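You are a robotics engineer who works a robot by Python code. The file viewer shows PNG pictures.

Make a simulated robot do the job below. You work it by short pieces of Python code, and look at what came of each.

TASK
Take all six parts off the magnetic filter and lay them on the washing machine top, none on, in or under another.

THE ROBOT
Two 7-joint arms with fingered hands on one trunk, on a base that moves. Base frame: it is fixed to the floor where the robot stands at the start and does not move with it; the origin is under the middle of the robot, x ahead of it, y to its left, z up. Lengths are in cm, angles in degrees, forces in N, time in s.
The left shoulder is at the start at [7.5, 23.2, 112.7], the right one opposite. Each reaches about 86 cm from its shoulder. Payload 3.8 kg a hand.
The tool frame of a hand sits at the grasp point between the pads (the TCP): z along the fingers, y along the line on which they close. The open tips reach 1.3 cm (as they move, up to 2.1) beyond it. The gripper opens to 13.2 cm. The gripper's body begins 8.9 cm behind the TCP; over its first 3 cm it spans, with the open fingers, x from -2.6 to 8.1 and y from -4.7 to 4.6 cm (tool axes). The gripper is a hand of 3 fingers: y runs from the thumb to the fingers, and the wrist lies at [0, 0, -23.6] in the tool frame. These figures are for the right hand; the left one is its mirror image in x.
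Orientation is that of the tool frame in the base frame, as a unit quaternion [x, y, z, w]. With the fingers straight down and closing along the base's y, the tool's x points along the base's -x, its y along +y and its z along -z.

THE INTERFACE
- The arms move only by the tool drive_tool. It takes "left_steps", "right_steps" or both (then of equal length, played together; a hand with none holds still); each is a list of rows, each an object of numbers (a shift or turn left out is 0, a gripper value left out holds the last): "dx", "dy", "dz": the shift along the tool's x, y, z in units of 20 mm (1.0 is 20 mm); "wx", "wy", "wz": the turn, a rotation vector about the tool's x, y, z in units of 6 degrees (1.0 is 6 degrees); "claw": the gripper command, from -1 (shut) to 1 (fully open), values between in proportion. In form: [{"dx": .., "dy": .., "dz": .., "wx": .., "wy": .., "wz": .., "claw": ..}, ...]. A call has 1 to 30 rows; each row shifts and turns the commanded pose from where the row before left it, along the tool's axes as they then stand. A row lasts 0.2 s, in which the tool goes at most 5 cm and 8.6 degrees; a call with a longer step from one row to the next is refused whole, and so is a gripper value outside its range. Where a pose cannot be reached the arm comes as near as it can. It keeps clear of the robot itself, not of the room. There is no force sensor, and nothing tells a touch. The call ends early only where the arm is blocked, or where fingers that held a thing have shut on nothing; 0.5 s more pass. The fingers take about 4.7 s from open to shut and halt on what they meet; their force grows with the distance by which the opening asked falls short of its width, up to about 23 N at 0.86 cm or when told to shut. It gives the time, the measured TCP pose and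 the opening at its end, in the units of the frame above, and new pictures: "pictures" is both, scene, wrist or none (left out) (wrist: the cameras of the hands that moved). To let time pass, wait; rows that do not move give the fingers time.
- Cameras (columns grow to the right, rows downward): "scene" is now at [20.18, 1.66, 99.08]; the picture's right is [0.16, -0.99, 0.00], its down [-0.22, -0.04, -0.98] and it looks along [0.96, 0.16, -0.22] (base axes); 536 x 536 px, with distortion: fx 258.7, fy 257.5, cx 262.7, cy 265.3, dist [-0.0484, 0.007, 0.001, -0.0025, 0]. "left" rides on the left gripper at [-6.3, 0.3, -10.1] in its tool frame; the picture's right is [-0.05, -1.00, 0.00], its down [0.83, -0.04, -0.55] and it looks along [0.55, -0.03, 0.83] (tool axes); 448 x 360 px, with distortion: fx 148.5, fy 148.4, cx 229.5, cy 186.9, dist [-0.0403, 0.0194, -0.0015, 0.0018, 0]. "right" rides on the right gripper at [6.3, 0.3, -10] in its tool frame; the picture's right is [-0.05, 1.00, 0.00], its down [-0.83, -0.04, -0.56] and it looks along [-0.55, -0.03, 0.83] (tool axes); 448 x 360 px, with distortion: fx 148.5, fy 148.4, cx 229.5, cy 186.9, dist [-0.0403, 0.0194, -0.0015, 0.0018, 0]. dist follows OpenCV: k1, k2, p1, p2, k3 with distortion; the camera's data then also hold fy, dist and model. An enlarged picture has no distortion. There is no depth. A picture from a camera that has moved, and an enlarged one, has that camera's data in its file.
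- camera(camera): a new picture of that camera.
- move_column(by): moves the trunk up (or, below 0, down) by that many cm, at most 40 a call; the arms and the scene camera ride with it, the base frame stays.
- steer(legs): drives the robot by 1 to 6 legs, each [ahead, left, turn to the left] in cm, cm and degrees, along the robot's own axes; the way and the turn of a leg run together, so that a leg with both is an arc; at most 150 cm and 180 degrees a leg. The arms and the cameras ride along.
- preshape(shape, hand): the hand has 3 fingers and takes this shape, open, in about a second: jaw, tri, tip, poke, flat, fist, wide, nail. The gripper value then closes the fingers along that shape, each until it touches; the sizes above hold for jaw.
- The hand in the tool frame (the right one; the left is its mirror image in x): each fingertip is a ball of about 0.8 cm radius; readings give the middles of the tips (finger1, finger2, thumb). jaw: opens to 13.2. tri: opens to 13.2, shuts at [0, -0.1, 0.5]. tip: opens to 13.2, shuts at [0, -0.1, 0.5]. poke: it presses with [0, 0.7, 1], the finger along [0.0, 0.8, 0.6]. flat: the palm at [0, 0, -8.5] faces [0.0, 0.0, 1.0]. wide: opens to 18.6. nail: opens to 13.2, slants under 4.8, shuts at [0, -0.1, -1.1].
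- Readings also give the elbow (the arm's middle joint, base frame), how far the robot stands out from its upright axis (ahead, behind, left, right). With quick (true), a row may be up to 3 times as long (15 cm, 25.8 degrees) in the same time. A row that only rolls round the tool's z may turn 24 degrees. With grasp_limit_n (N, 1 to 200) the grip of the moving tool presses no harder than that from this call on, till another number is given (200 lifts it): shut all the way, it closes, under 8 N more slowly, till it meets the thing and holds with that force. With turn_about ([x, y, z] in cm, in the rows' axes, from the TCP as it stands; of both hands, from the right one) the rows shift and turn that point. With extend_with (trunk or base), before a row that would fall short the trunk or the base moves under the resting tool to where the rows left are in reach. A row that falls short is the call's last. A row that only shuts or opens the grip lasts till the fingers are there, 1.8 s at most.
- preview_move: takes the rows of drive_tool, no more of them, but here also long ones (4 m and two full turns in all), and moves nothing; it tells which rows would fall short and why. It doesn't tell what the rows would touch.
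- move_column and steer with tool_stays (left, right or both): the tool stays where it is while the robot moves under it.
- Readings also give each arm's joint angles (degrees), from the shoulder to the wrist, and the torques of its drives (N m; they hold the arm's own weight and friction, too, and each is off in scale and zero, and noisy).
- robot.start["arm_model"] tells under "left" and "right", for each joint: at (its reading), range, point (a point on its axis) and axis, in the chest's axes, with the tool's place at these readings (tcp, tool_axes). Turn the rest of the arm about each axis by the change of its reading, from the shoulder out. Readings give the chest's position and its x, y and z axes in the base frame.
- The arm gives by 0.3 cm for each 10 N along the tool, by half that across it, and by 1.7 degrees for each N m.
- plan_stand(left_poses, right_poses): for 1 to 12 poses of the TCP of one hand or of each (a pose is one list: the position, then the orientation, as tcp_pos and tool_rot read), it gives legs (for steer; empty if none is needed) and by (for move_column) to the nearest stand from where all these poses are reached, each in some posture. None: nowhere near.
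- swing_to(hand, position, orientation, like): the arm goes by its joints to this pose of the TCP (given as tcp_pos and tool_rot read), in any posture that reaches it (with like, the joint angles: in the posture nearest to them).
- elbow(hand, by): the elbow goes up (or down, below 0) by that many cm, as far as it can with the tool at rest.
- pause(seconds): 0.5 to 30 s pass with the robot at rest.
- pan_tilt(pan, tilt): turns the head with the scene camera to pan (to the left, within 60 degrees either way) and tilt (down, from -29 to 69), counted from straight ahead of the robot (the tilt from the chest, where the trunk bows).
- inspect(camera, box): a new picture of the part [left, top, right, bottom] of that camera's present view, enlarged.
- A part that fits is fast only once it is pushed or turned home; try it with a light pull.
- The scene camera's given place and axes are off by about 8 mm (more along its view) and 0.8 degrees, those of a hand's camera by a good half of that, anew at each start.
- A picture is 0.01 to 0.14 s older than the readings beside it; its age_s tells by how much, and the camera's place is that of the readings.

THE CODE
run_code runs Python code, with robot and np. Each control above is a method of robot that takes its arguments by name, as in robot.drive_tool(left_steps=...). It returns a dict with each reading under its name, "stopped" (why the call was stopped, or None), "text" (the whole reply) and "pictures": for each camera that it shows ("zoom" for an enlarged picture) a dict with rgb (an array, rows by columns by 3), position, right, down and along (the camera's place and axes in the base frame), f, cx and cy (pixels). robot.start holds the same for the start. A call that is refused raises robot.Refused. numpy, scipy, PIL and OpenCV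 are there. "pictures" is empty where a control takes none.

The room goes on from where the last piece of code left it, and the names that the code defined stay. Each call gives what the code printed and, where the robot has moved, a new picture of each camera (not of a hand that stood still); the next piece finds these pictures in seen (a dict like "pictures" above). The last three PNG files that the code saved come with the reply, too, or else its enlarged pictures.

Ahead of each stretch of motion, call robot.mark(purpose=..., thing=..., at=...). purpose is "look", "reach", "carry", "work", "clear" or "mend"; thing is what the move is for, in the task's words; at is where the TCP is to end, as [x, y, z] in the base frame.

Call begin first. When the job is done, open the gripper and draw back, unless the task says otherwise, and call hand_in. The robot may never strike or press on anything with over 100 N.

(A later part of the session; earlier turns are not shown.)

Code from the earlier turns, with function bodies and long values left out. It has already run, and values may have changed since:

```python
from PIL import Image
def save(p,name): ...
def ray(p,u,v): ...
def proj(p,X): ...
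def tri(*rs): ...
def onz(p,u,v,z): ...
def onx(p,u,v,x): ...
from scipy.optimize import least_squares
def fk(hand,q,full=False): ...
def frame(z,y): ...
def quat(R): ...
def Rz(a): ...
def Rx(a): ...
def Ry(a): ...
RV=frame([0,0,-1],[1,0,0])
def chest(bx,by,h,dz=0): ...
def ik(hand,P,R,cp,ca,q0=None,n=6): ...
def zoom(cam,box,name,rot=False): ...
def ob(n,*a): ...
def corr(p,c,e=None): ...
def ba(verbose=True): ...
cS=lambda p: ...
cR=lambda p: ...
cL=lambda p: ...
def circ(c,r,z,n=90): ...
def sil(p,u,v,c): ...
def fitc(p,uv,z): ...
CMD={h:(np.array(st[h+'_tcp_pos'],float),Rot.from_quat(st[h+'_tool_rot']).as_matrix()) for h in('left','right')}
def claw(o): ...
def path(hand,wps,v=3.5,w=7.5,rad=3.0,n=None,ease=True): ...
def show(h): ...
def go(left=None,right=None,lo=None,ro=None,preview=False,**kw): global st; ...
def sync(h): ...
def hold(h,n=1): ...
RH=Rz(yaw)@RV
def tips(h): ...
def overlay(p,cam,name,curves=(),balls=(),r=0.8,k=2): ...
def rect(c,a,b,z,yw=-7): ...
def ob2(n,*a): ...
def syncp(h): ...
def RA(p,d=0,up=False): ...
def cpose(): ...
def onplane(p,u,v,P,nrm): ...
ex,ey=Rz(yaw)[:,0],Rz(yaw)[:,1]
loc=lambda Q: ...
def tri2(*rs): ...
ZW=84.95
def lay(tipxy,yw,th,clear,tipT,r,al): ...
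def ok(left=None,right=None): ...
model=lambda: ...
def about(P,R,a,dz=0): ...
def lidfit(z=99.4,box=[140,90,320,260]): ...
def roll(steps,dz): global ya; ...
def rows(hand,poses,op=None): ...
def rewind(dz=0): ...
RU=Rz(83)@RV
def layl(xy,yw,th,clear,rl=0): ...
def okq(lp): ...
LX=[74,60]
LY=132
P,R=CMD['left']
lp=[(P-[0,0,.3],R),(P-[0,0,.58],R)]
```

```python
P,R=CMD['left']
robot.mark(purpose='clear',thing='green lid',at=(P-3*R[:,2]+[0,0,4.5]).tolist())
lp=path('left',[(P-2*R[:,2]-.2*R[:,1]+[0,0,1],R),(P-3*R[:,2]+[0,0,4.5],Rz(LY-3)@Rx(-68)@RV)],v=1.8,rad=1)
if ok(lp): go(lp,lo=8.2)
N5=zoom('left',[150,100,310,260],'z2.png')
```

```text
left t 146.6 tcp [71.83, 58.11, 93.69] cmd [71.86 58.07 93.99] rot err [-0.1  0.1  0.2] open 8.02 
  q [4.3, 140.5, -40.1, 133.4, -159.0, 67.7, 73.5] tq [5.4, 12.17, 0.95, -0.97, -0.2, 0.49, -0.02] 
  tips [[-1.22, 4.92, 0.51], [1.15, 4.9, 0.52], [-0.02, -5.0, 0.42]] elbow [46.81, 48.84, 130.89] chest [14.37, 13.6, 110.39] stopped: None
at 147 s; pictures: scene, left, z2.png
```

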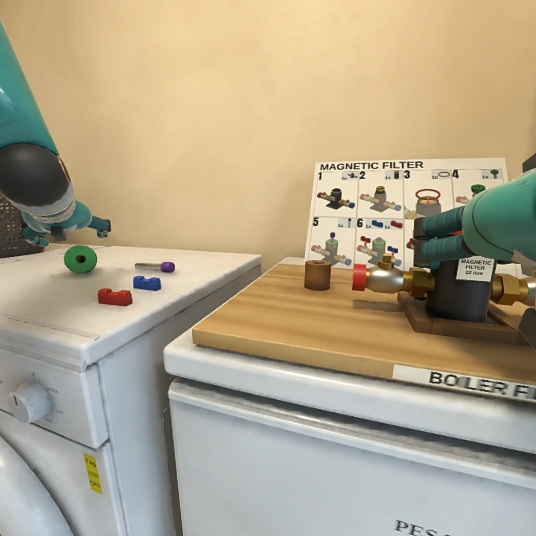

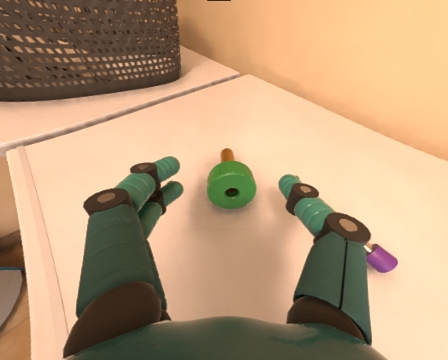

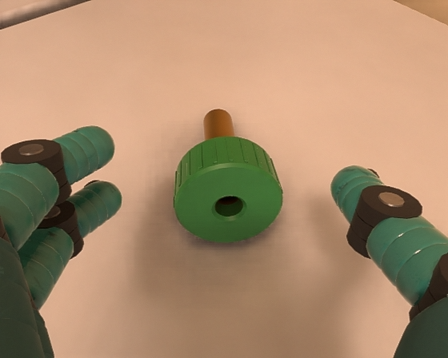

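```python
C=np.array([59.88,-4.76]);C3=np.r_[C,0]
robot.mark(purpose='reach',thing='orange ring',at=[59.88,-4.76,97.2])
lp=path('left',[([66,34,104],Rz(75)@Rx(-28)@RV),([60.5,-2,105],Rz(0)@RV),(np.r_[C,101],RH)],v=4,w=8,rad=4)
if ok(lp): go(lp,lo=6.9)
O1=zoom('left',[175,110,285,198],'z1.png');O2=zoom('right',[180,190,300,286],'z2.png');O3=zoom('scene',[410,160,500,250],'z3.png');T4=tips('left');print([loc(t) for t in T4])
```

```text
left t 151.5 tcp [59.8, -4.71, 101.03] cmd [ 59.88  -4.76 101.  ] rot err [ 0.   0.2 -0.1] open 6.78 
  q [119.6, 45.0, -69.6, 85.0, -78.4, 99.6, -91.5] tq [17.8, 5.78, 4.72, -0.4, -0.11, -0.09, -0.01] 
  tips [[-1.11, 4.25, 0.46], [1.14, 4.18, 0.42], [-0.04, -4.29, 0.38]] elbow [59.98, 24.78, 119.11] chest [14.28, 13.67, 110.55] stopped: None
[array([  4.16,  -1.08, 100.56]), array([  4.1 ,   1.17, 100.6 ]), array([-4.3800e+00,  1.0000e-02,  1.0066e+02])]
at 151 s; pictures: scene, left, z1.png, z2.png, z3.png
```

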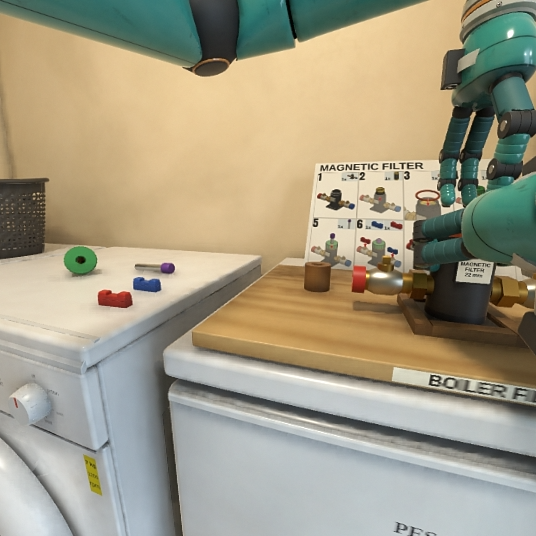

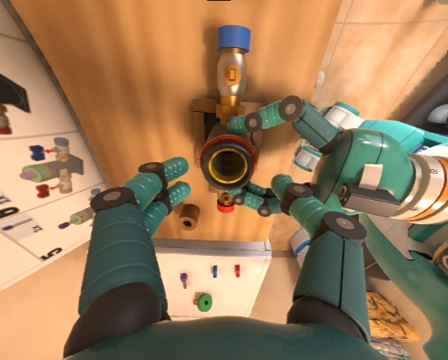

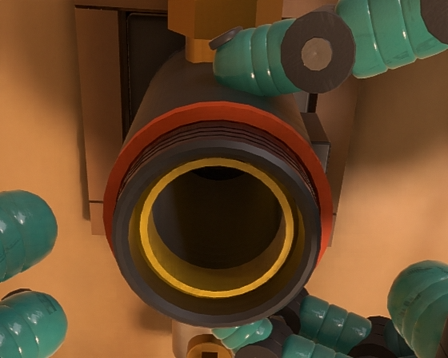

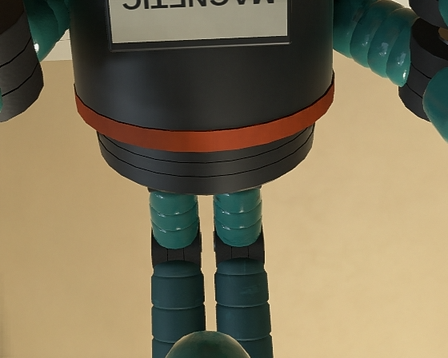

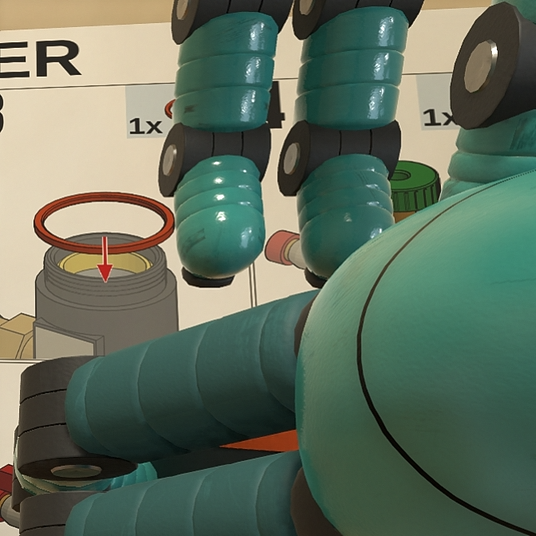

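```python
O4=zoom('left',[192,132,267,192],None)
Image.fromarray(np.asarray(O4['rgb']).astype('uint8')).resize((896,716),Image.LANCZOS).point(lambda v:int(255*(v/255)**.7)).save('z1.png')
print('ring front',[loc(onplane(cR(O2),205,v,C3-r*ex,ex)) for v,r in[(130,3),(151,3),(194,2.55)]])
print('thumb',loc(onplane(cR(O2),208,372,T4[2],ex)))
print('ring scene',sil(cS(O3),221,447,C),sil(cS(O3),221,232,T4[1]),T4[1])
```

```text
ring front [array([-3.  ,  0.  , 96.64]), array([-3.000e+00, -1.000e-02,  9.705e+01]), array([-2.550e+00, -5.000e-02,  9.824e+01])]
thumb [ -4.38  -0.12 100.39]
ring scene (1.71, 96.37) (-0.09, 100.74) [ 64.08799855  -4.09775062 100.59800567]
at 151 s; pictures: z1.png
```

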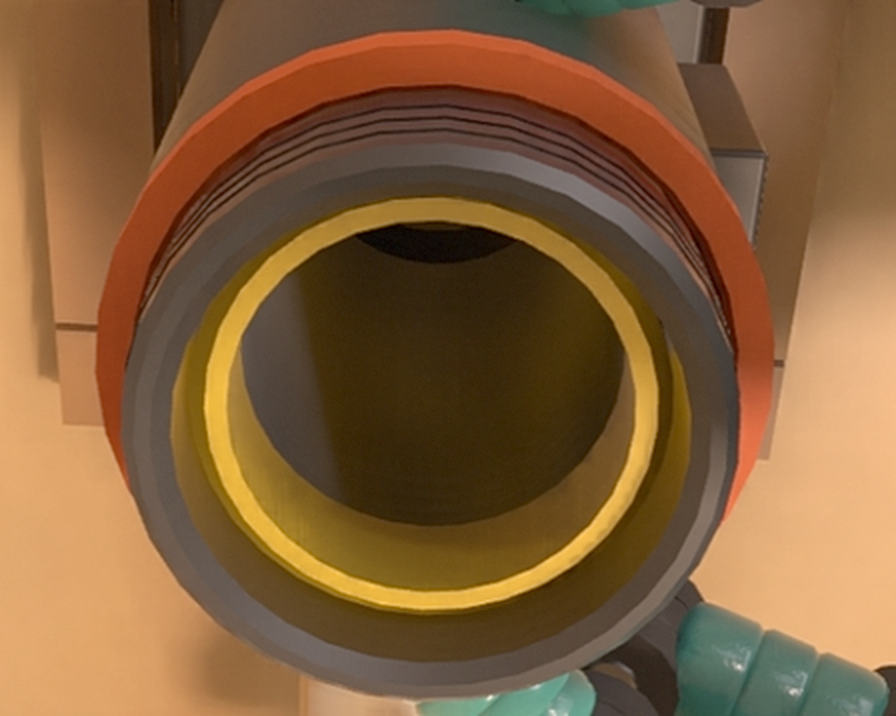

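```python
def h2(uv): return [(u/2-.25,v/2-.25) for u,v in uv]
sets={'ring top':([(97,372),(773,385),(110,447),(748,495),(112,275),(762,290)],(96.6,96.9,97.2)),
'neck out':([(122,420),(737,430),(430,143),(430,700),(190,588),(690,580),(210,232),(640,222)],(97.8,98.1,98.4)),
'neck in':([(171,420),(691,435),(430,662),(240,585),(625,585)],(97.9,98.2,98.5)),
'yel out':([(204,395),(659,405),(430,611),(270,548),(595,550),(270,258),(600,265)],(96.6,97,97.4)),
'yel in':([(227,395),(637,405),(430,591),(430,221),(285,532),(580,535)],(96.6,97,97.4)),
'yel low':([(430,526),(243,350),(623,370),(310,484),(555,485)],(95,95.5,96))}
for n,(uv,zs) in sets.items():
    print(n,[(z,fitc(cL(O4),h2(uv),z)[0].tolist()) for z in zs])
```

```text
ring top [(96.6, [59.9, -4.29, 3.0]), (96.9, [59.89, -4.43, 2.94]), (97.2, [59.87, -4.57, 2.87])]
neck out [(97.8, [59.91, -4.44, 2.54]), (98.1, [59.89, -4.59, 2.48]), (98.4, [59.88, -4.74, 2.42])]
neck in [(97.9, [59.91, -4.51, 2.13]), (98.2, [59.9, -4.66, 2.08]), (98.5, [59.88, -4.82, 2.03])]
yel out [(96.6, [59.95, -4.13, 2.03]), (97, [59.93, -4.32, 1.98]), (97.4, [59.91, -4.52, 1.92])]
yel in [(96.6, [59.94, -4.15, 1.82]), (97, [59.92, -4.34, 1.77]), (97.4, [59.9, -4.53, 1.72])]
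yel low [(95, [59.96, -3.98, 1.85]), (95.5, [59.94, -4.2, 1.8]), (96, [59.92, -4.43, 1.74])]
at 151 s; pictures: none, as the robot has not moved
```

```python
RG_=np.array([59.9,-4.74,97.3])
lp=path('left',[(RG_,RH)],v=1.4)
if ok(lp): go(lp,lo=6.5)
T4=tips('left');print([loc(t) for t in T4])
O2=zoom('right',[180,200,300,296],None);overlay(O2,'right','z2.png',[circ(C,3,96.5),circ(C,3,96.9)],T4)
O1=zoom('left',[155,125,305,245],None);overlay(O1,'left','z1.png',[circ(C,3,96.9)],T4)
O3=zoom('scene',[410,180,500,270],None);overlay(O3,'scene','z3.png',[circ(C,3,96.5),circ(C,3,96.9)],T4)
```

```text
left t 152.9 tcp [59.96, -4.76, 97.14] cmd [59.9  -4.74 97.3 ] rot err [ 0.1  0.1 -0.1] open 6.5 
  q [116.0, 45.0, -70.9, 87.6, -81.1, 96.2, -90.6] tq [18.25, 5.66, 4.64, -0.52, -0.01, -0.08, -0.05] 
  tips [[-1.25, 4.15, 0.52], [1.18, 4.04, 0.48], [0.0, -4.23, 0.42]] elbow [60.48, 25.1, 117.07] chest [14.28, 13.68, 110.55] stopped: None
[array([ 4.23, -1.25, 96.61]), array([ 4.12,  1.18, 96.66]), array([-4.150e+00,  2.000e-02,  9.673e+01])]
at 153 s; pictures: scene, left, z2.png, z1.png, z3.png
```

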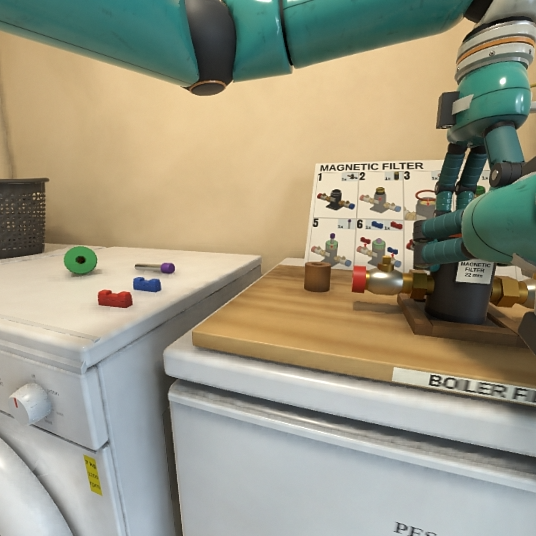

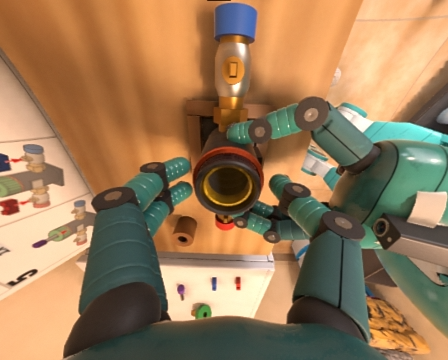

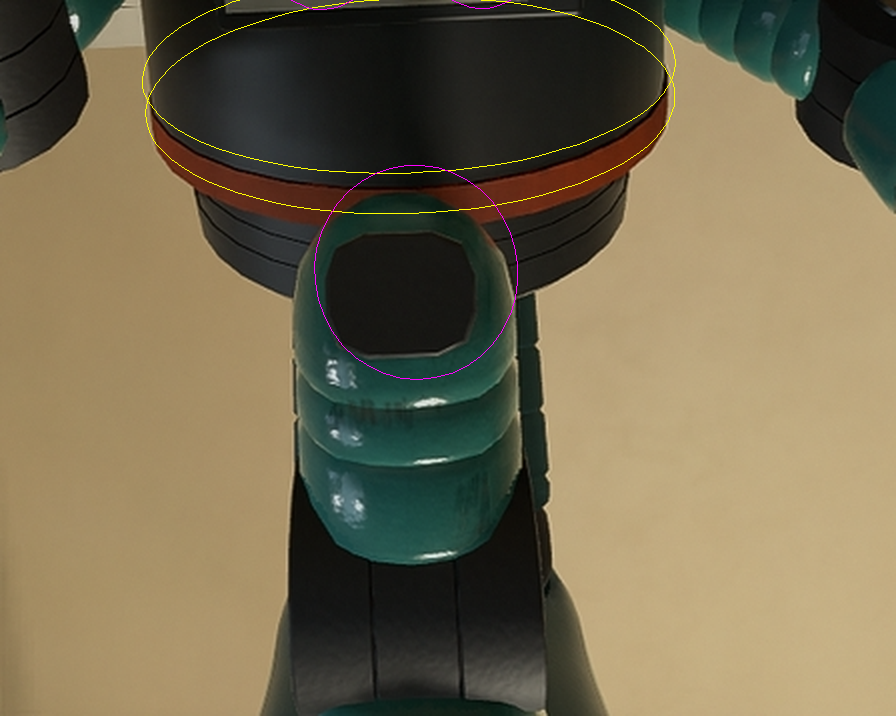

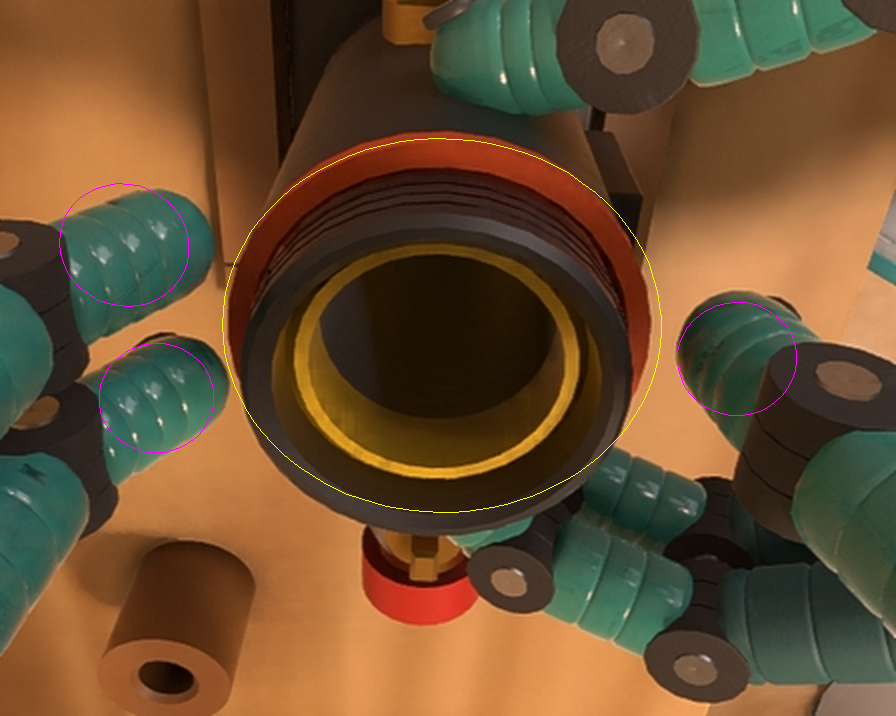

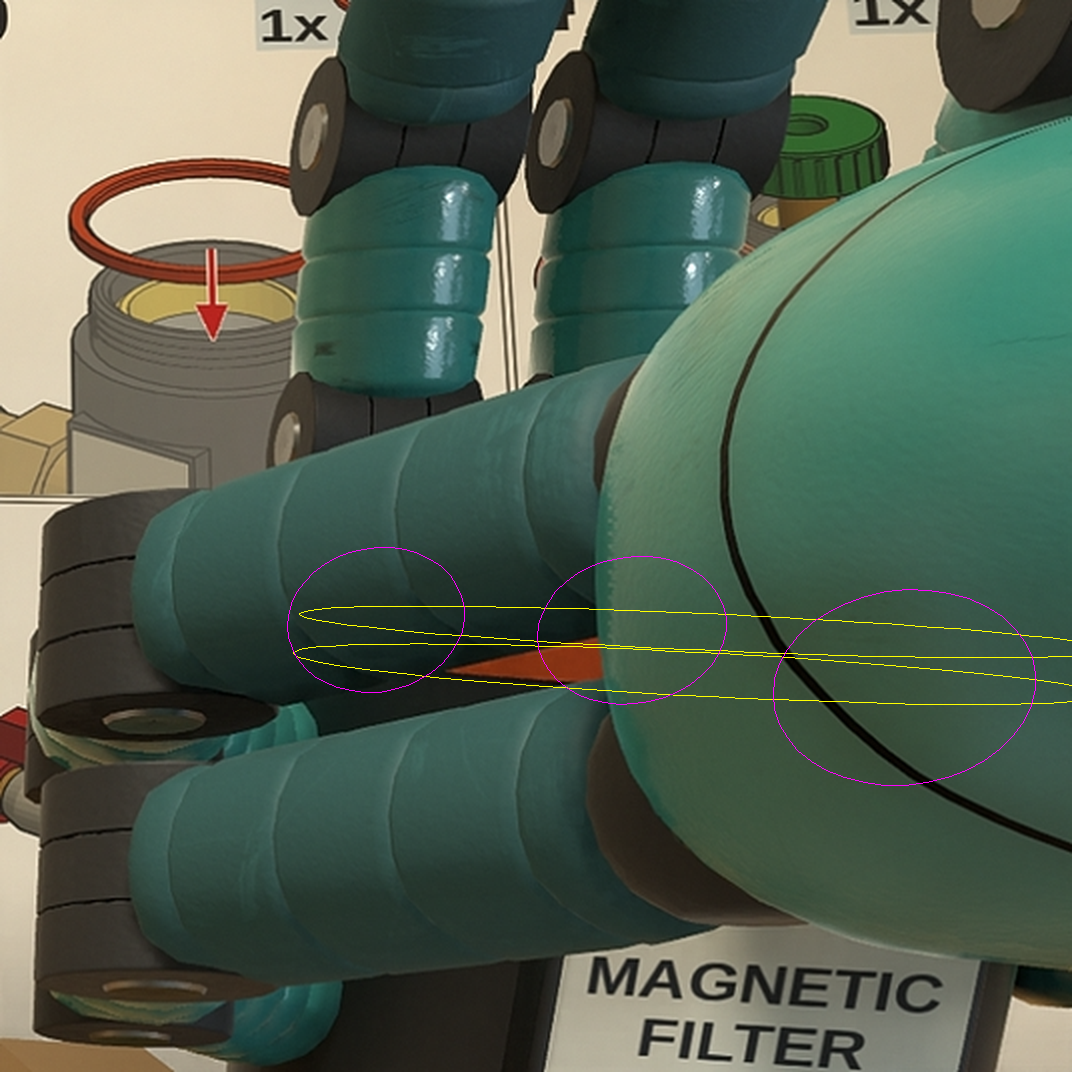

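```python
go(hold('left'),lo=0,grasp_limit_n=7);print([loc(t) for t in tips('left')])
robot.mark(purpose='work',thing='orange ring',at=(RG_+[0,0,2.5]).tolist())
go(path('left',[(RG_+[0,0,2.5],RH)],v=.6));print([loc(t) for t in tips('left')])
O2=zoom('right',[180,200,300,296],'z2.png');O1=zoom('left',[155,115,305,235],'z1.png');O3=zoom('scene',[410,180,500,270],'z3.png')
```

```text
left t 154.2 tcp [59.79, -4.9, 97.18] cmd [59.9  -4.74 97.3 ] rot err [-0.1  0.1  0. ] open 5.16 
  q [116.1, 44.9, -70.8, 87.4, -81.1, 96.2, -90.6] tq [18.29, 4.96, 4.58, -0.18, 0.17, -0.01, -0.04] 
  tips [[-1.21, 3.35, 0.48], [1.13, 3.5, 0.58], [-0.03, -3.53, 0.42]] elbow [60.48, 25.06, 117.05] chest [14.29, 13.68, 110.55] stopped: None
[array([ 3.28, -1.36, 96.7 ]), array([ 3.43,  0.98, 96.59]), array([-3.6 , -0.18, 96.76])]
left t 155.9 tcp [59.85, -4.8, 99.81] cmd [59.9  -4.74 99.8 ] rot err [-0.1  0.1  0. ] open 5.16 
  q [118.3, 44.9, -69.7, 85.8, -79.4, 98.7, -91.1] tq [18.58, 4.71, 4.45, -0.57, 0.01, 0.03, -0.05] 
  tips [[-1.21, 3.35, 0.48], [1.13, 3.5, 0.58], [-0.03, -3.53, 0.42]] elbow [60.17, 24.82, 118.47] chest [14.28, 13.68, 110.56] stopped: None
[array([ 3.33, -1.25, 99.33]), array([ 3.47,  1.09, 99.22]), array([-3.560e+00, -8.000e-02,  9.939e+01])]
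at 156 s; pictures: scene, left, z2.png, z1.png, z3.png
```

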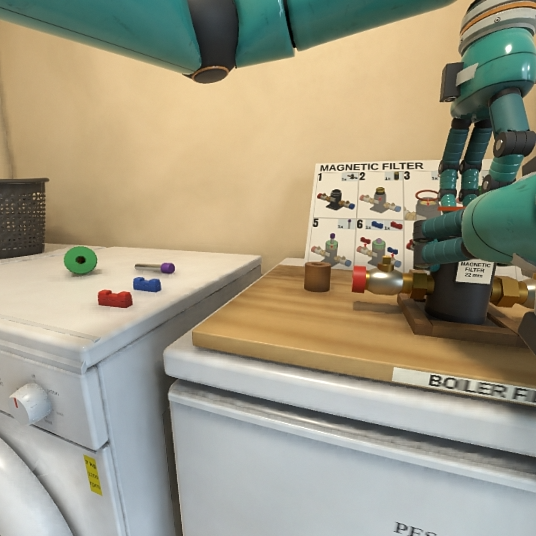

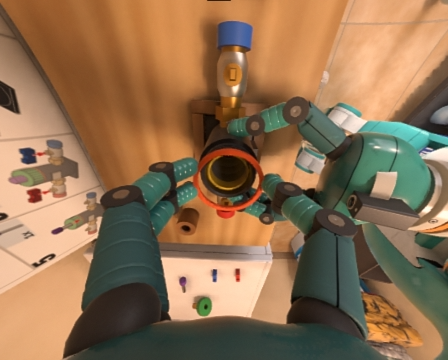

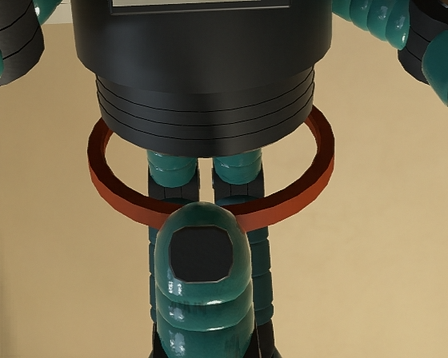

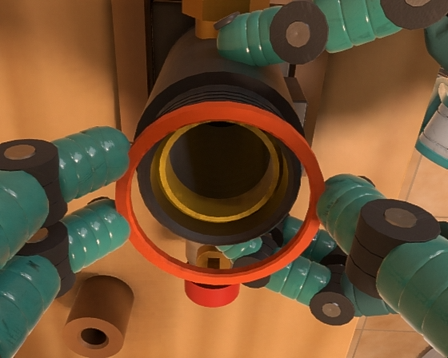

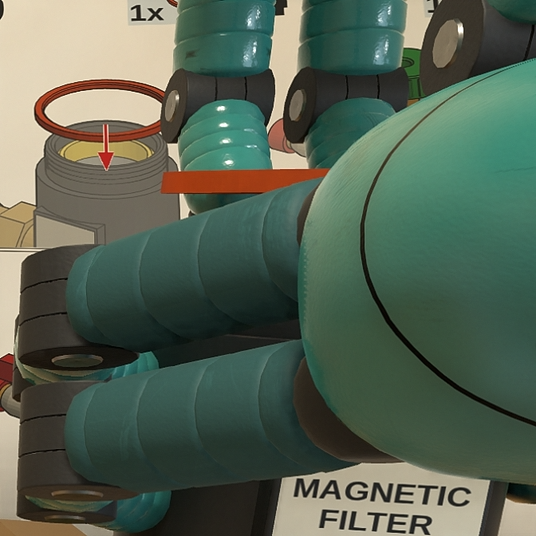

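```python
RP=np.array([62.5,49,86.45]);RR=Rz(5)@RV
robot.mark(purpose='carry',thing='orange ring',at=RP.tolist())
lp=path('left',[([60.3,-1,103],RH),([62,25,101],RH),(RP+[0,0,7],RR),(RP+[0,0,1],RR)],v=3.5,rad=4)+[(RP+[0,0,.35],RR),(RP,RR)]
if ok(lp): go(lp)
O3=zoom('scene',[10,250,140,340],'z3.png')
```

```text
left t 160.6 tcp [62.39, 48.95, 86.43] cmd [62.5  49.   86.45] rot err [ 0.2 -0.2 -0.1] open 5.16 
  q [89.4, 129.7, -91.9, 118.3, -76.1, 63.0, -142.0] tq [0.69, 6.55, 2.87, -0.42, -0.03, 0.03, -0.08] 
  tips [[-1.21, 3.35, 0.48], [1.13, 3.5, 0.58], [-0.03, -3.53, 0.42]] elbow [38.39, 61.09, 122.91] chest [14.31, 13.62, 110.53] stopped: None
at 161 s; pictures: scene, left, z3.png
```

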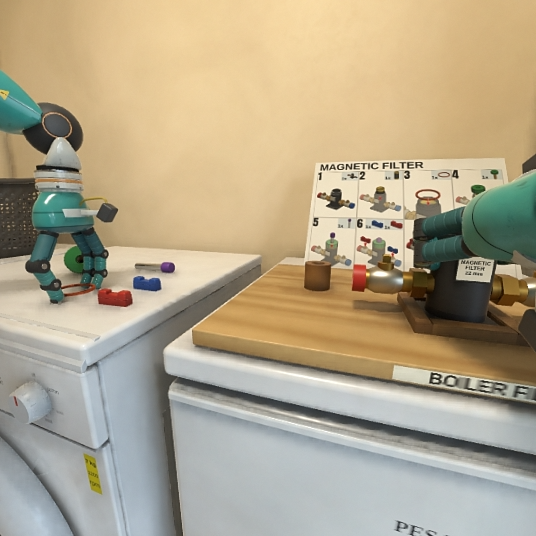

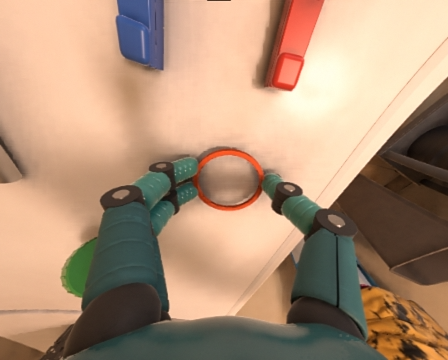

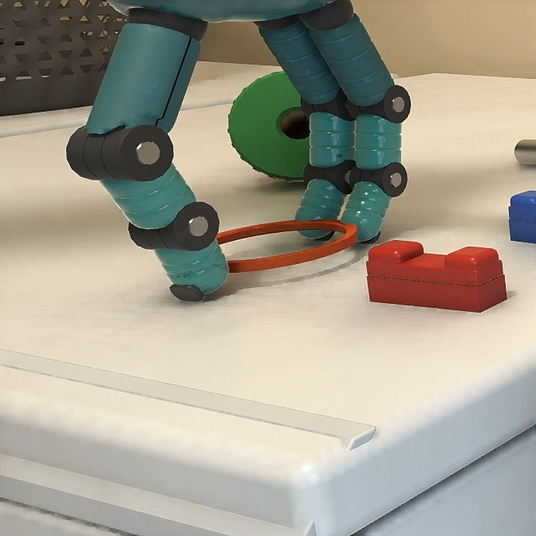

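```python
go([(RP-[0,0,.12],RR)]*2,lo={1:6.9})
SG=np.r_[C,96.55]+2.35*ex
robot.mark(purpose='reach',thing='strainer',at=SG.tolist())
lp=path('left',[(RP+[0,0,6],RR),([63,22,103],RH),(SG+[0,0,8],RH),(SG+[0,0,3.6],RH)],v=4,rad=3.5)
if ok(lp): go(lp,lo={3:2.0})
T4=tips('left');print([loc(t) for t in T4])
O1=zoom('left',[180,120,300,216],None);overlay(O1,'left','z1.png',[circ(C,2.2,97.9),circ(C,1.78,97.2)],np.r_[T4,T4-[0,0,3]])
O3=zoom('scene',[30,235,190,335],'z3.png')
```

```text
left t 162.3 tcp [62.4, 48.91, 86.41] cmd [62.5  49.   86.33] rot err [ 0.  -0.3 -0.1] open 7.36 
  q [89.4, 129.7, -91.9, 118.4, -76.3, 62.8, -141.8] tq [1.53, 6.38, 3.19, -0.56, -0.18, -0.15, 0.0] 
  tips [[-1.21, 4.53, 0.54], [1.16, 4.58, 0.52], [0.06, -4.39, 0.39]] elbow [38.17, 61.31, 123.07] chest [14.29, 13.61, 110.53] stopped: None
left t 166.6 tcp [62.19, -4.92, 100.07] cmd [ 62.21  -5.05 100.15] rot err [-0.2  0.  -0.1] open 2.08 
  q [118.0, 44.1, -68.8, 80.6, -80.9, 99.9, -95.6] tq [18.36, 5.28, 4.39, -0.18, -0.05, -0.1, -0.03] 
  tips [[-1.19, 1.85, 0.51], [1.23, 1.84, 0.47], [-0.03, -1.91, 0.42]] elbow [60.38, 24.46, 118.14] chest [14.35, 13.61, 110.64] stopped: None
[array([ 4.16, -1.07, 99.56]), array([ 4.15,  1.35, 99.6 ]), array([4.000e-01, 9.000e-02, 9.965e+01])]
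at 167 s; pictures: scene, left, z1.png, z3.png
```

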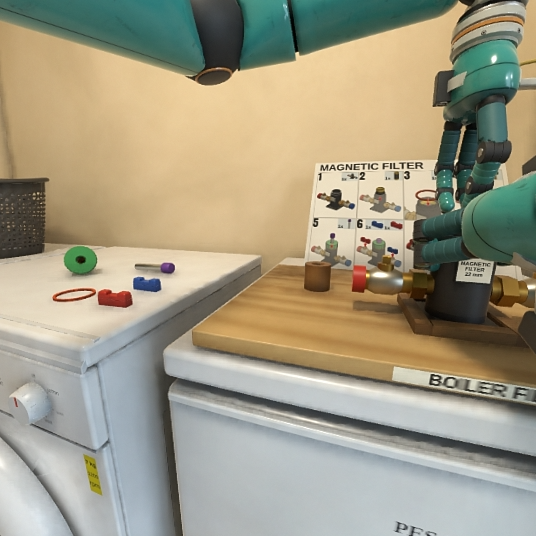

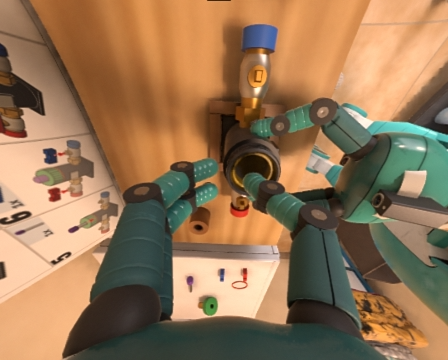

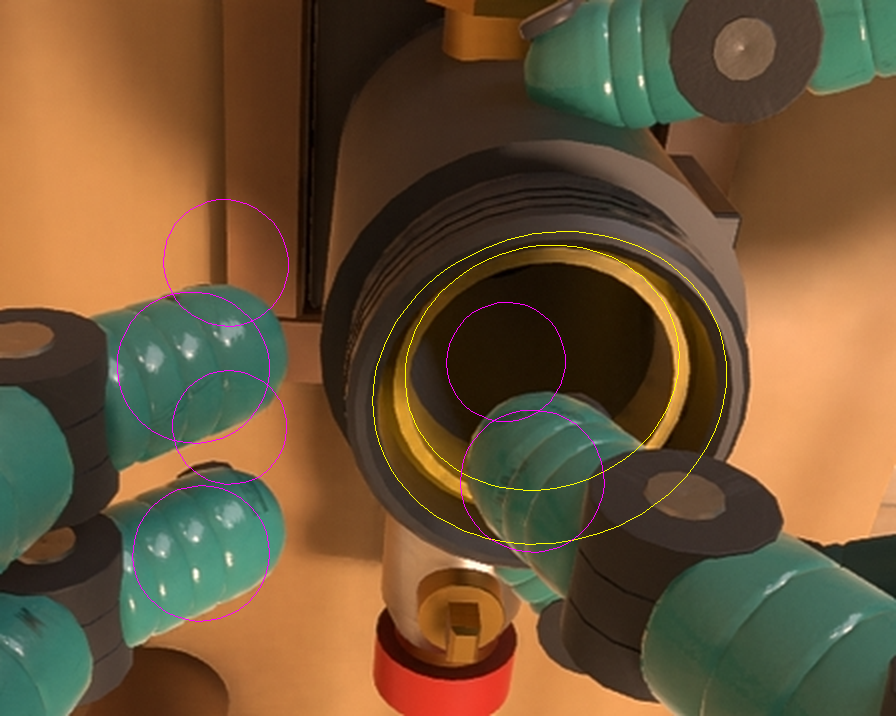

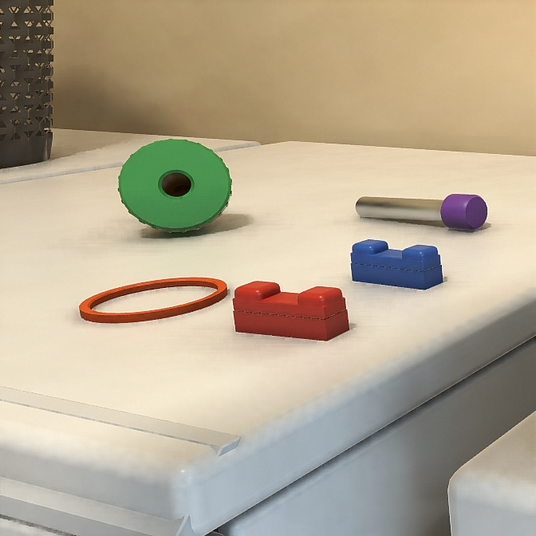

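```python
print('ring fit',fitc(cS(O3),[(80,310),(228,285),(150,283),(160,309),(110,315),(195,277)],ZW+.4))
lp=path('left',[(SG,RH)],v=1.3)
if ok(lp): go(lp+[lp[-1]],lo={len(lp):0},grasp_limit_n=5)
print([loc(t) for t in tips('left')]);zoom('left',[190,130,310,226],'z1.png')
robot.mark(purpose='work',thing='strainer',at=(SG+[0,0,11]).tolist())
lp=path('left',[(SG+[0,0,1.2]-.15*ex,RH),(SG+[0,0,2.6]-.3*ex,RH),(SG+[0,0,3.6]-.3*ex,RH)],v=.55,rad=.3)
go(lp);show('right')
print([loc(t) for t in tips('left')]);zoom('left',[190,120,310,216],'z2.png');zoom('right',[180,190,300,286],'z3.png');
```

```text
ring fit (array([62.52, 49.27,  2.87]), np.float64(0.27))
left t 173.0 tcp [62.11, -5.11, 96.53] cmd [62.21 -5.05 96.55] rot err [-0.2 -0.1 -0.1] open 0.52 
  q [114.6, 44.1, -70.0, 83.0, -83.2, 96.7, -94.7] tq [19.16, 4.3, 4.84, 0.22, 0.7, -0.03, -0.04] 
  tips [[-1.17, 1.13, 0.45], [1.17, 1.18, 0.56], [0.01, -0.96, 0.4]] elbow [60.51, 24.74, 116.21] chest [14.37, 13.6, 110.64] stopped: None
[array([ 3.39, -1.25, 96.09]), array([ 3.44,  1.09, 95.97]), array([ 1.300e+00, -7.000e-02,  9.613e+01])]
left t 175.3 tcp [61.87, -5.03, 100.22] cmd [ 61.91  -5.01 100.15] rot err [-0.2 -0.1 -0.1] open 0.0 
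  q [119.1, 44.7, -70.0, 81.4, -79.7, 99.2, -95.0] tq [18.93, 5.45, 4.51, -0.34, 0.0, -0.02, -0.02] 
  tips [[-1.23, 0.47, 0.45], [1.21, 0.56, 0.47], [0.01, -0.58, 0.4]] elbow [59.88, 24.78, 118.2] chest [14.42, 13.61, 110.47] stopped: None
right t 175.3 tcp [59.05, -4.45, 94.56] cmd [59.2  -4.49 94.2 ] rot err [-0.  -0.5  0. ] open 5.07 
  q [75.1, 32.3, -60.0, 129.6, -3.6, -89.7, -21.0] tq [10.79, 2.33, 3.27, 2.54, 0.36, 0.17, 0.06] 
  tips [[1.25, 3.14, 0.5], [-1.18, 3.23, 0.53], [0.01, -3.5, 0.3]] elbow [27.16, -28.5, 93.68] chest [14.42, 13.61, 110.47] stopped: None
[array([ 2.48, -1.26, 99.78]), array([ 2.57,  1.18, 99.75]), array([ 1.430e+00, -2.000e-02,  9.982e+01])]
at 175 s; pictures: scene, left, z1.png, z2.png, z3.png
```

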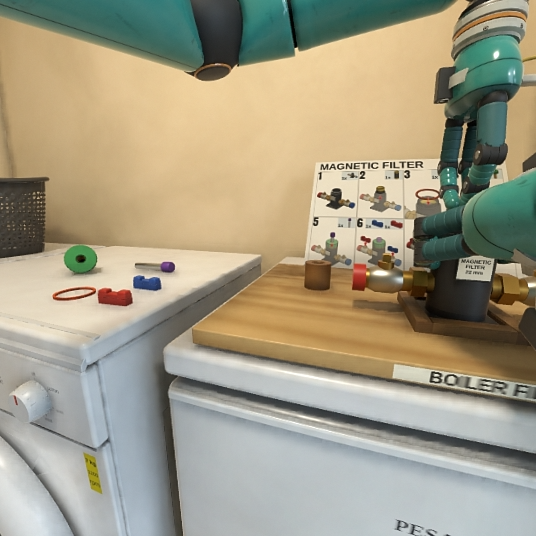

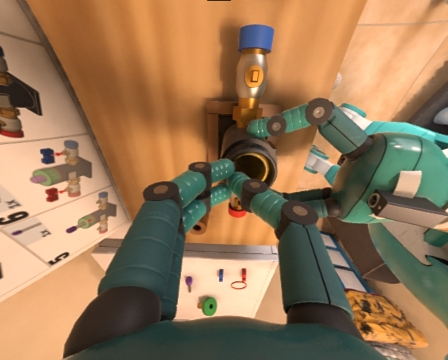

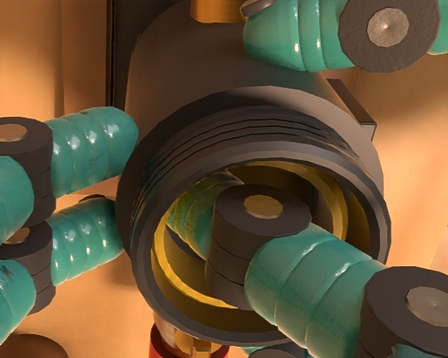

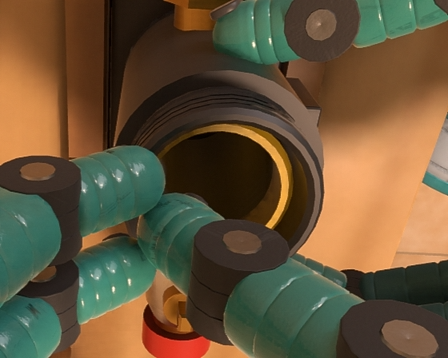

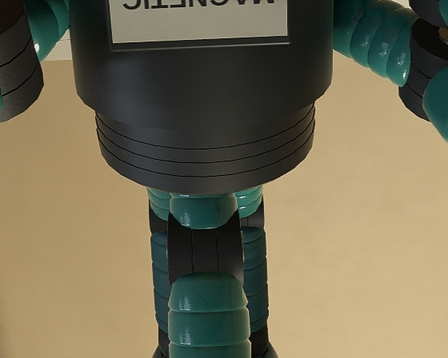

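```python
robot.mark(purpose='mend',thing='strainer',at=(np.r_[C,97.2]+2.7*ex).tolist())
SP=lambda x,z:(np.r_[C,z]+x*ex,RH)
lp=[SP(2.1,100.15),SP(2.3,100.0),SP(2.35,99.6),SP(2.38,98.8),SP(2.4,97.8),SP(2.45,96.8),SP(2.5,96.35),SP(2.6,96.3),SP(2.75,96.3),SP(2.75,96.3)]
if ok(lp): go(lp,lo={0:1.6,7:0.65},grasp_limit_n=12)
print([loc(t) for t in tips('left')]);show('right');zoom('left',[200,130,320,226],'z1.png')
go([SP(2.75,96.55),SP(2.75,96.85),SP(2.75,97.1)]);show('right')
print([loc(t) for t in tips('left')]);zoom('left',[200,130,320,226],'z2.png');zoom('right',[180,190,300,286],'z3.png');
```

```text
left t 178.4 tcp [62.36, -4.98, 96.34] cmd [62.61 -5.1  96.3 ] rot err [-0.2  0.  -0.1] open 0.89 
  q [115.5, 44.4, -71.4, 82.5, -82.4, 95.8, -95.4] tq [19.19, 6.42, 4.67, -0.71, -0.68, -0.16, -0.02] 
  tips [[-1.15, 0.86, 0.42], [1.22, 0.91, 0.31], [-0.01, -1.23, 0.27]] elbow [60.6, 24.43, 116.21] chest [14.4, 13.62, 110.47] stopped: None
[array([ 3.35, -1.07, 95.92]), array([ 3.4 ,  1.3 , 96.03]), array([1.260e+00, 8.000e-02, 9.607e+01])]
right t 178.4 tcp [59.05, -4.45, 94.57] cmd [59.2  -4.49 94.2 ] rot err [-0.  -0.5  0. ] open 5.07 
  q [75.1, 32.3, -59.9, 129.6, -3.6, -89.7, -21.0] tq [10.9, 2.37, 3.3, 2.88, 0.33, 0.11, 0.04] 
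  tips [[1.25, 3.14, 0.5], [-1.18, 3.23, 0.53], [0.01, -3.5, 0.3]] elbow [27.16, -28.5, 93.68] chest [14.4, 13.62, 110.47] stopped: None
left t 179.5 tcp [62.53, -5.16, 97.01] cmd [62.61 -5.1  97.1 ] rot err [-0.2  0.1 -0.1] open 0.61 
  q [116.2, 44.3, -71.0, 81.7, -82.0, 96.6, -95.7] tq [19.58, 6.72, 4.62, -0.52, -0.45, -0.15, -0.06] 
  tips [[-1.18, 1.08, 0.52], [1.19, 1.17, 0.71], [-0.04, -1.37, 0.42]] elbow [60.1, 24.56, 116.73] chest [14.41, 13.61, 110.47] stopped: None
right t 179.5 tcp [59.06, -4.45, 94.57] cmd [59.2  -4.49 94.2 ] rot err [-0.  -0.5  0. ] open 5.07 
  q [75.1, 32.3, -59.9, 129.6, -3.6, -89.7, -21.0] tq [10.77, 2.29, 3.28, 2.68, 0.34, 0.16, 0.06] 
  tips [[1.25, 3.14, 0.5], [-1.18, 3.23, 0.53], [0.01, -3.5, 0.3]] elbow [27.16, -28.5, 93.68] chest [14.41, 13.61, 110.47] stopped: None
[array([ 3.76, -1.26, 96.49]), array([ 3.85,  1.11, 96.29]), array([ 1.31, -0.11, 96.59])]
at 179 s; pictures: scene, left, z1.png, z2.png, z3.png
```

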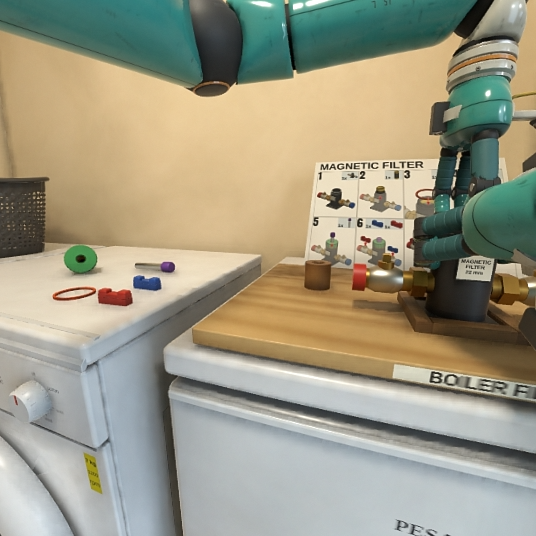

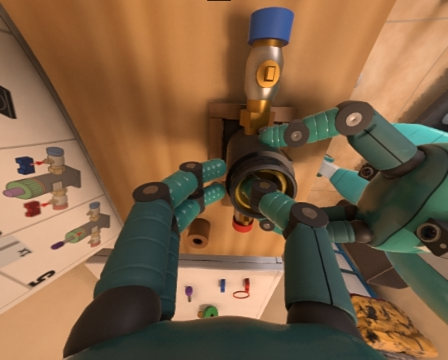

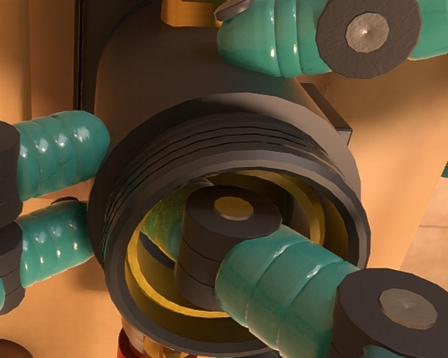

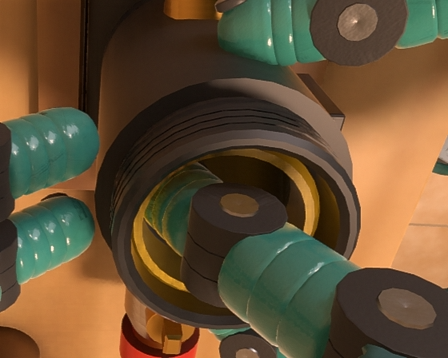

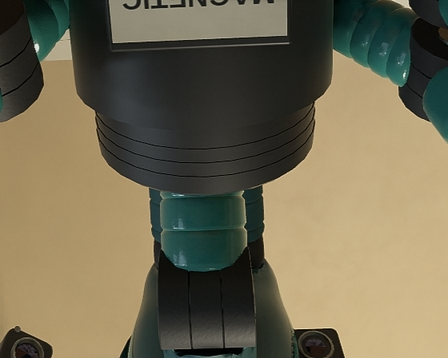

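```python
def big(p,name,g=.65): Image.fromarray(np.asarray(p['rgb']).astype('uint8')).resize((p['rgb'].shape[1]*2,p['rgb'].shape[0]*2),Image.LANCZOS).point(lambda v:int(255*(v/255)**g)).save(name)
O5=zoom('left',[222,160,302,224],None);big(O5,'z1.png')
a=zoom('scene',[345,178,385,218],'z2.png');a=zoom('scene',[372,168,412,208],'z3.png')
```

```text
at 179 s; pictures: z1.png, z2.png, z3.png
```

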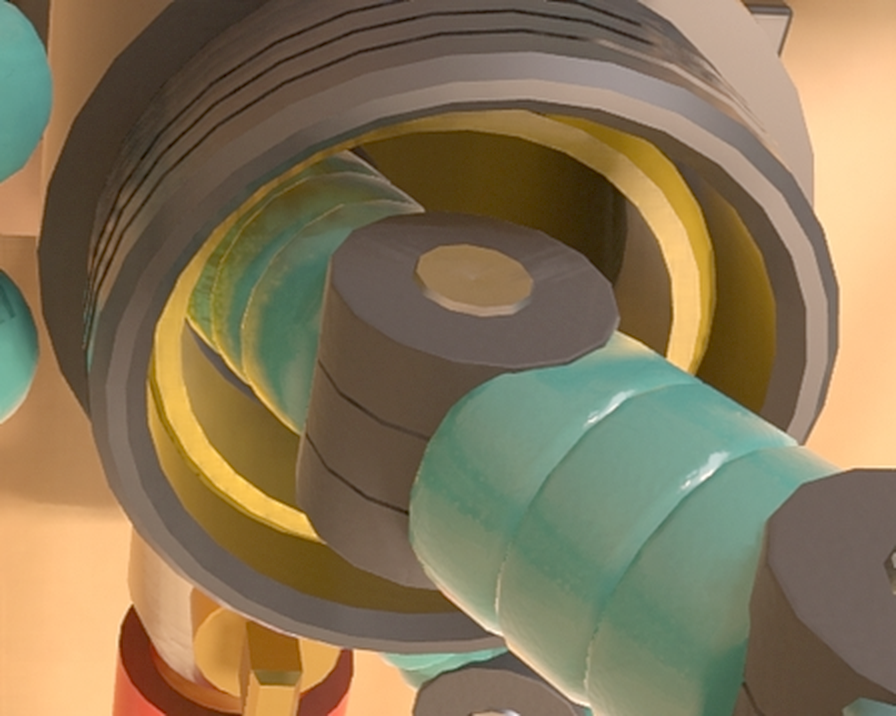

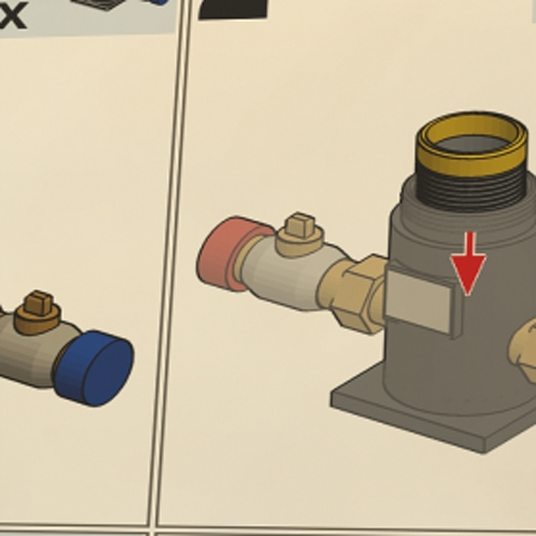

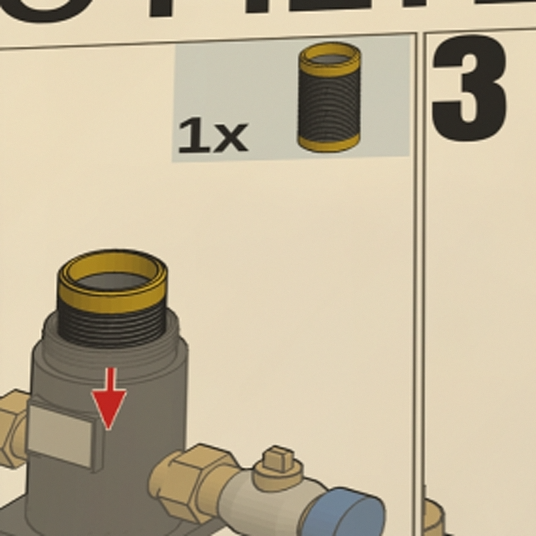

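```python
def fit3(p,uv,r,z0):
    def f(x):
        Q=np.array([onplane(p,u,v,[0,0,x[2]],np.array([0,0,1.])) for u,v in uv])[:,:2]
        return np.linalg.norm(Q-x[:2],axis=1)-r
    x=least_squares(f,np.r_[C,z0]);return loc(x.x),np.abs(x.fun).max().round(3)
nin=[(775,335),(148,400),(500,101),(440,615),(230,555),(250,195),(680,158),(335,604)]
yo=[(700,290),(157,350),(500,111),(310,540),(200,470),(650,180),(690,370)]
yo2=[(716,290),(149,380),(195,478),(670,175),(705,365),(600,128)]
yi=[(673,300),(184,350),(490,133),(300,510),(225,455),(625,192)]
for n,uv,z in[('neck in',nin,97.9),('yel out',yo,97.2),('yel out2',yo2,97.1),('yel in',yi,97.2)]:
    c=fitc(cL(O5),h2(uv),z)[0];print(n,loc(np.r_[c[:2],z]),c[2])
for n,z in[('neck in',97.9),('yel out',97.2),('yel in',97.2)]:
    c=fitc(cL(O4),h2(sets[n][0]),z)[0];print('before',n,loc(np.r_[c[:2],z]),c[2])
```

```text
neck in [1.00e-01 4.00e-02 9.79e+01] 2.11
yel out [ 0.15  0.25 97.2 ] 1.94
yel out2 [ 0.11  0.3  97.1 ] 2.04
yel in [ 0.16  0.19 97.2 ] 1.73
before neck in [-0.    0.25 97.9 ] 2.13
before yel out [-0.    0.34 97.2 ] 1.95
before yel in [-1.00e-02  3.20e-01  9.72e+01] 1.75
at 179 s; pictures: none, as the robot has not moved
```

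```python
lp=[SP(2.6,96.7),SP(2.6,96.15),SP(2.95,96.1),SP(3.3,96.1)]
go(lp,grasp_limit_n=200);show('right')
print([loc(t) for t in tips('left')]);zoom('left',[200,135,320,231],'z1.png')
go([SP(3.3,96.6),SP(3.3,97.2)]);show('right')
print([loc(t) for t in tips('left')]);zoom('left',[200,135,320,231],'z2.png');zoom('right',[180,190,300,286],'z3.png');
```

```text
left t 180.8 tcp [62.95, -5.06, 96.17] cmd [63.16 -5.16 96.1 ] rot err [-0.2  0.3 -0.1] open 0.74 
  q [115.4, 44.1, -71.3, 81.1, -82.6, 95.9, -96.5] tq [17.8, 6.94, 3.64, -1.61, -1.98, -0.43, -0.03] 
  tips [[-1.19, 1.2, 0.55], [1.19, 1.13, 0.56], [-0.01, -1.57, 0.52]] elbow [60.44, 24.31, 116.1] chest [14.32, 13.6, 110.42] stopped: None
right t 180.8 tcp [59.1, -4.46, 94.56] cmd [59.2  -4.49 94.2 ] rot err [-0.  -0.5  0. ] open 5.06 
  q [75.1, 32.3, -59.9, 129.4, -3.6, -89.5, -21.0] tq [10.92, 2.2, 3.13, 3.85, 0.47, 0.14, 0.05] 
  tips [[1.25, 3.14, 0.5], [-1.18, 3.23, 0.53], [0.01, -3.5, 0.3]] elbow [27.21, -28.67, 93.59] chest [14.32, 13.6, 110.42] stopped: None
[array([ 4.28, -1.12, 95.62]), array([ 4.21,  1.26, 95.6 ]), array([1.510e+00, 7.000e-02, 9.566e+01])]
left t 181.7 tcp [62.83, -5.2, 96.9] cmd [63.16 -5.16 97.2 ] rot err [-0.1  0.2 -0.3] open 0.6 
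  q [116.1, 44.1, -71.0, 80.8, -82.1, 96.7, -96.5] tq [21.34, 8.36, 5.07, -1.57, -1.83, -0.37, 0.01] 
  tips [[-1.19, 1.2, 0.55], [1.19, 1.13, 0.56], [0.05, -1.44, 0.51]] elbow [60.44, 24.34, 116.78] chest [14.42, 13.59, 110.48] stopped: None
right t 181.7 tcp [59.23, -4.4, 94.45] cmd [59.2  -4.49 94.2 ] rot err [-0.  -0.5  0. ] open 5.06 
  q [75.1, 32.3, -59.9, 129.4, -3.6, -89.5, -21.0] tq [10.64, 1.95, 2.86, 3.77, 0.51, 0.07, 0.04] 
  tips [[1.25, 3.14, 0.5], [-1.18, 3.23, 0.53], [0.01, -3.5, 0.3]] elbow [27.21, -28.67, 93.59] chest [14.42, 13.59, 110.48] stopped: None
[array([ 4.17, -1.27, 96.35]), array([ 4.12,  1.11, 96.33]), array([ 1.54e+00, -2.00e-02,  9.64e+01])]
at 182 s; pictures: scene, z1.png, z2.png, z3.png
```

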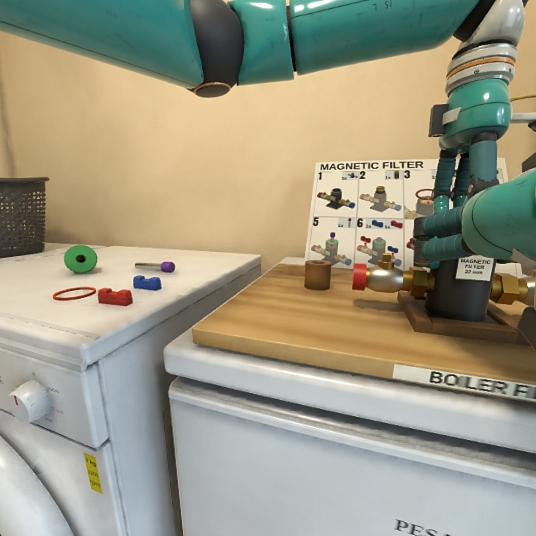

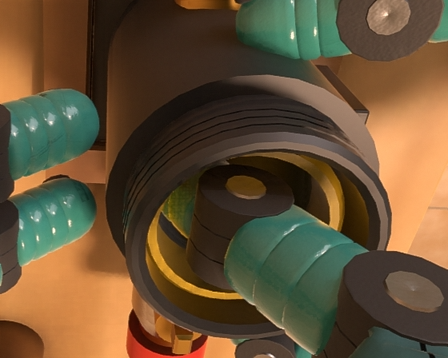

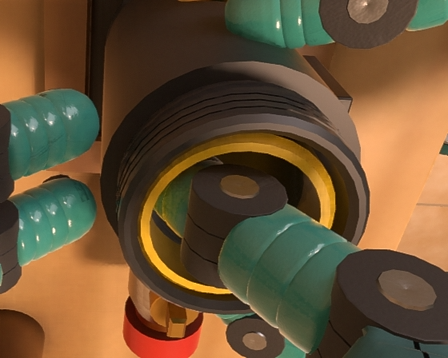

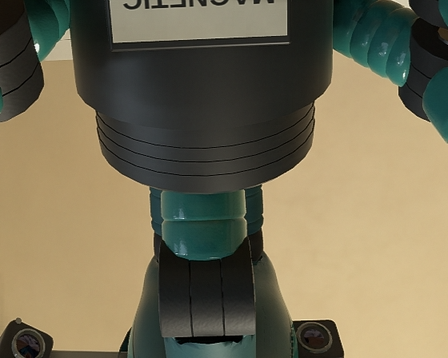

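```python
robot.mark(purpose='work',thing='strainer',at=SP(3.3,99)[0].tolist())
go([SP(3.35,97.8),SP(3.35,98.45)]);show('right')
print([loc(t) for t in tips('left')]);zoom('left',[200,135,320,231],'z2.png');O6=zoom('right',[180,190,300,286],'z3.png');
```

```text
left t 182.5 tcp [62.83, -5.12, 98.14] cmd [63.21 -5.17 98.45] rot err [-0.2  0.2 -0.3] open 0.64 
  q [117.2, 44.1, -70.5, 80.0, -81.3, 97.9, -96.9] tq [21.35, 8.65, 4.94, -2.03, -2.13, -0.34, -0.04] 
  tips [[-1.19, 1.2, 0.55], [1.19, 1.13, 0.56], [-0.02, -1.23, 0.4]] elbow [60.28, 24.23, 117.12] chest [14.42, 13.59, 110.48] stopped: None
right t 182.5 tcp [59.39, -4.47, 94.52] cmd [59.2  -4.49 94.2 ] rot err [-0.  -0.5  0.2] open 5.06 
  q [75.2, 32.3, -59.8, 129.3, -3.6, -89.4, -21.0] tq [10.29, 2.0, 2.72, 4.1, 0.94, -0.17, 0.03] 
  tips [[1.25, 3.14, 0.5], [-1.18, 3.23, 0.53], [0.01, -3.5, 0.3]] elbow [27.21, -28.67, 93.59] chest [14.42, 13.59, 110.48] stopped: None
[array([ 4.16, -1.2 , 97.59]), array([ 4.11,  1.18, 97.57]), array([ 1.740e+00, -1.000e-02,  9.774e+01])]
at 183 s; pictures: scene, left, z2.png, z3.png
```

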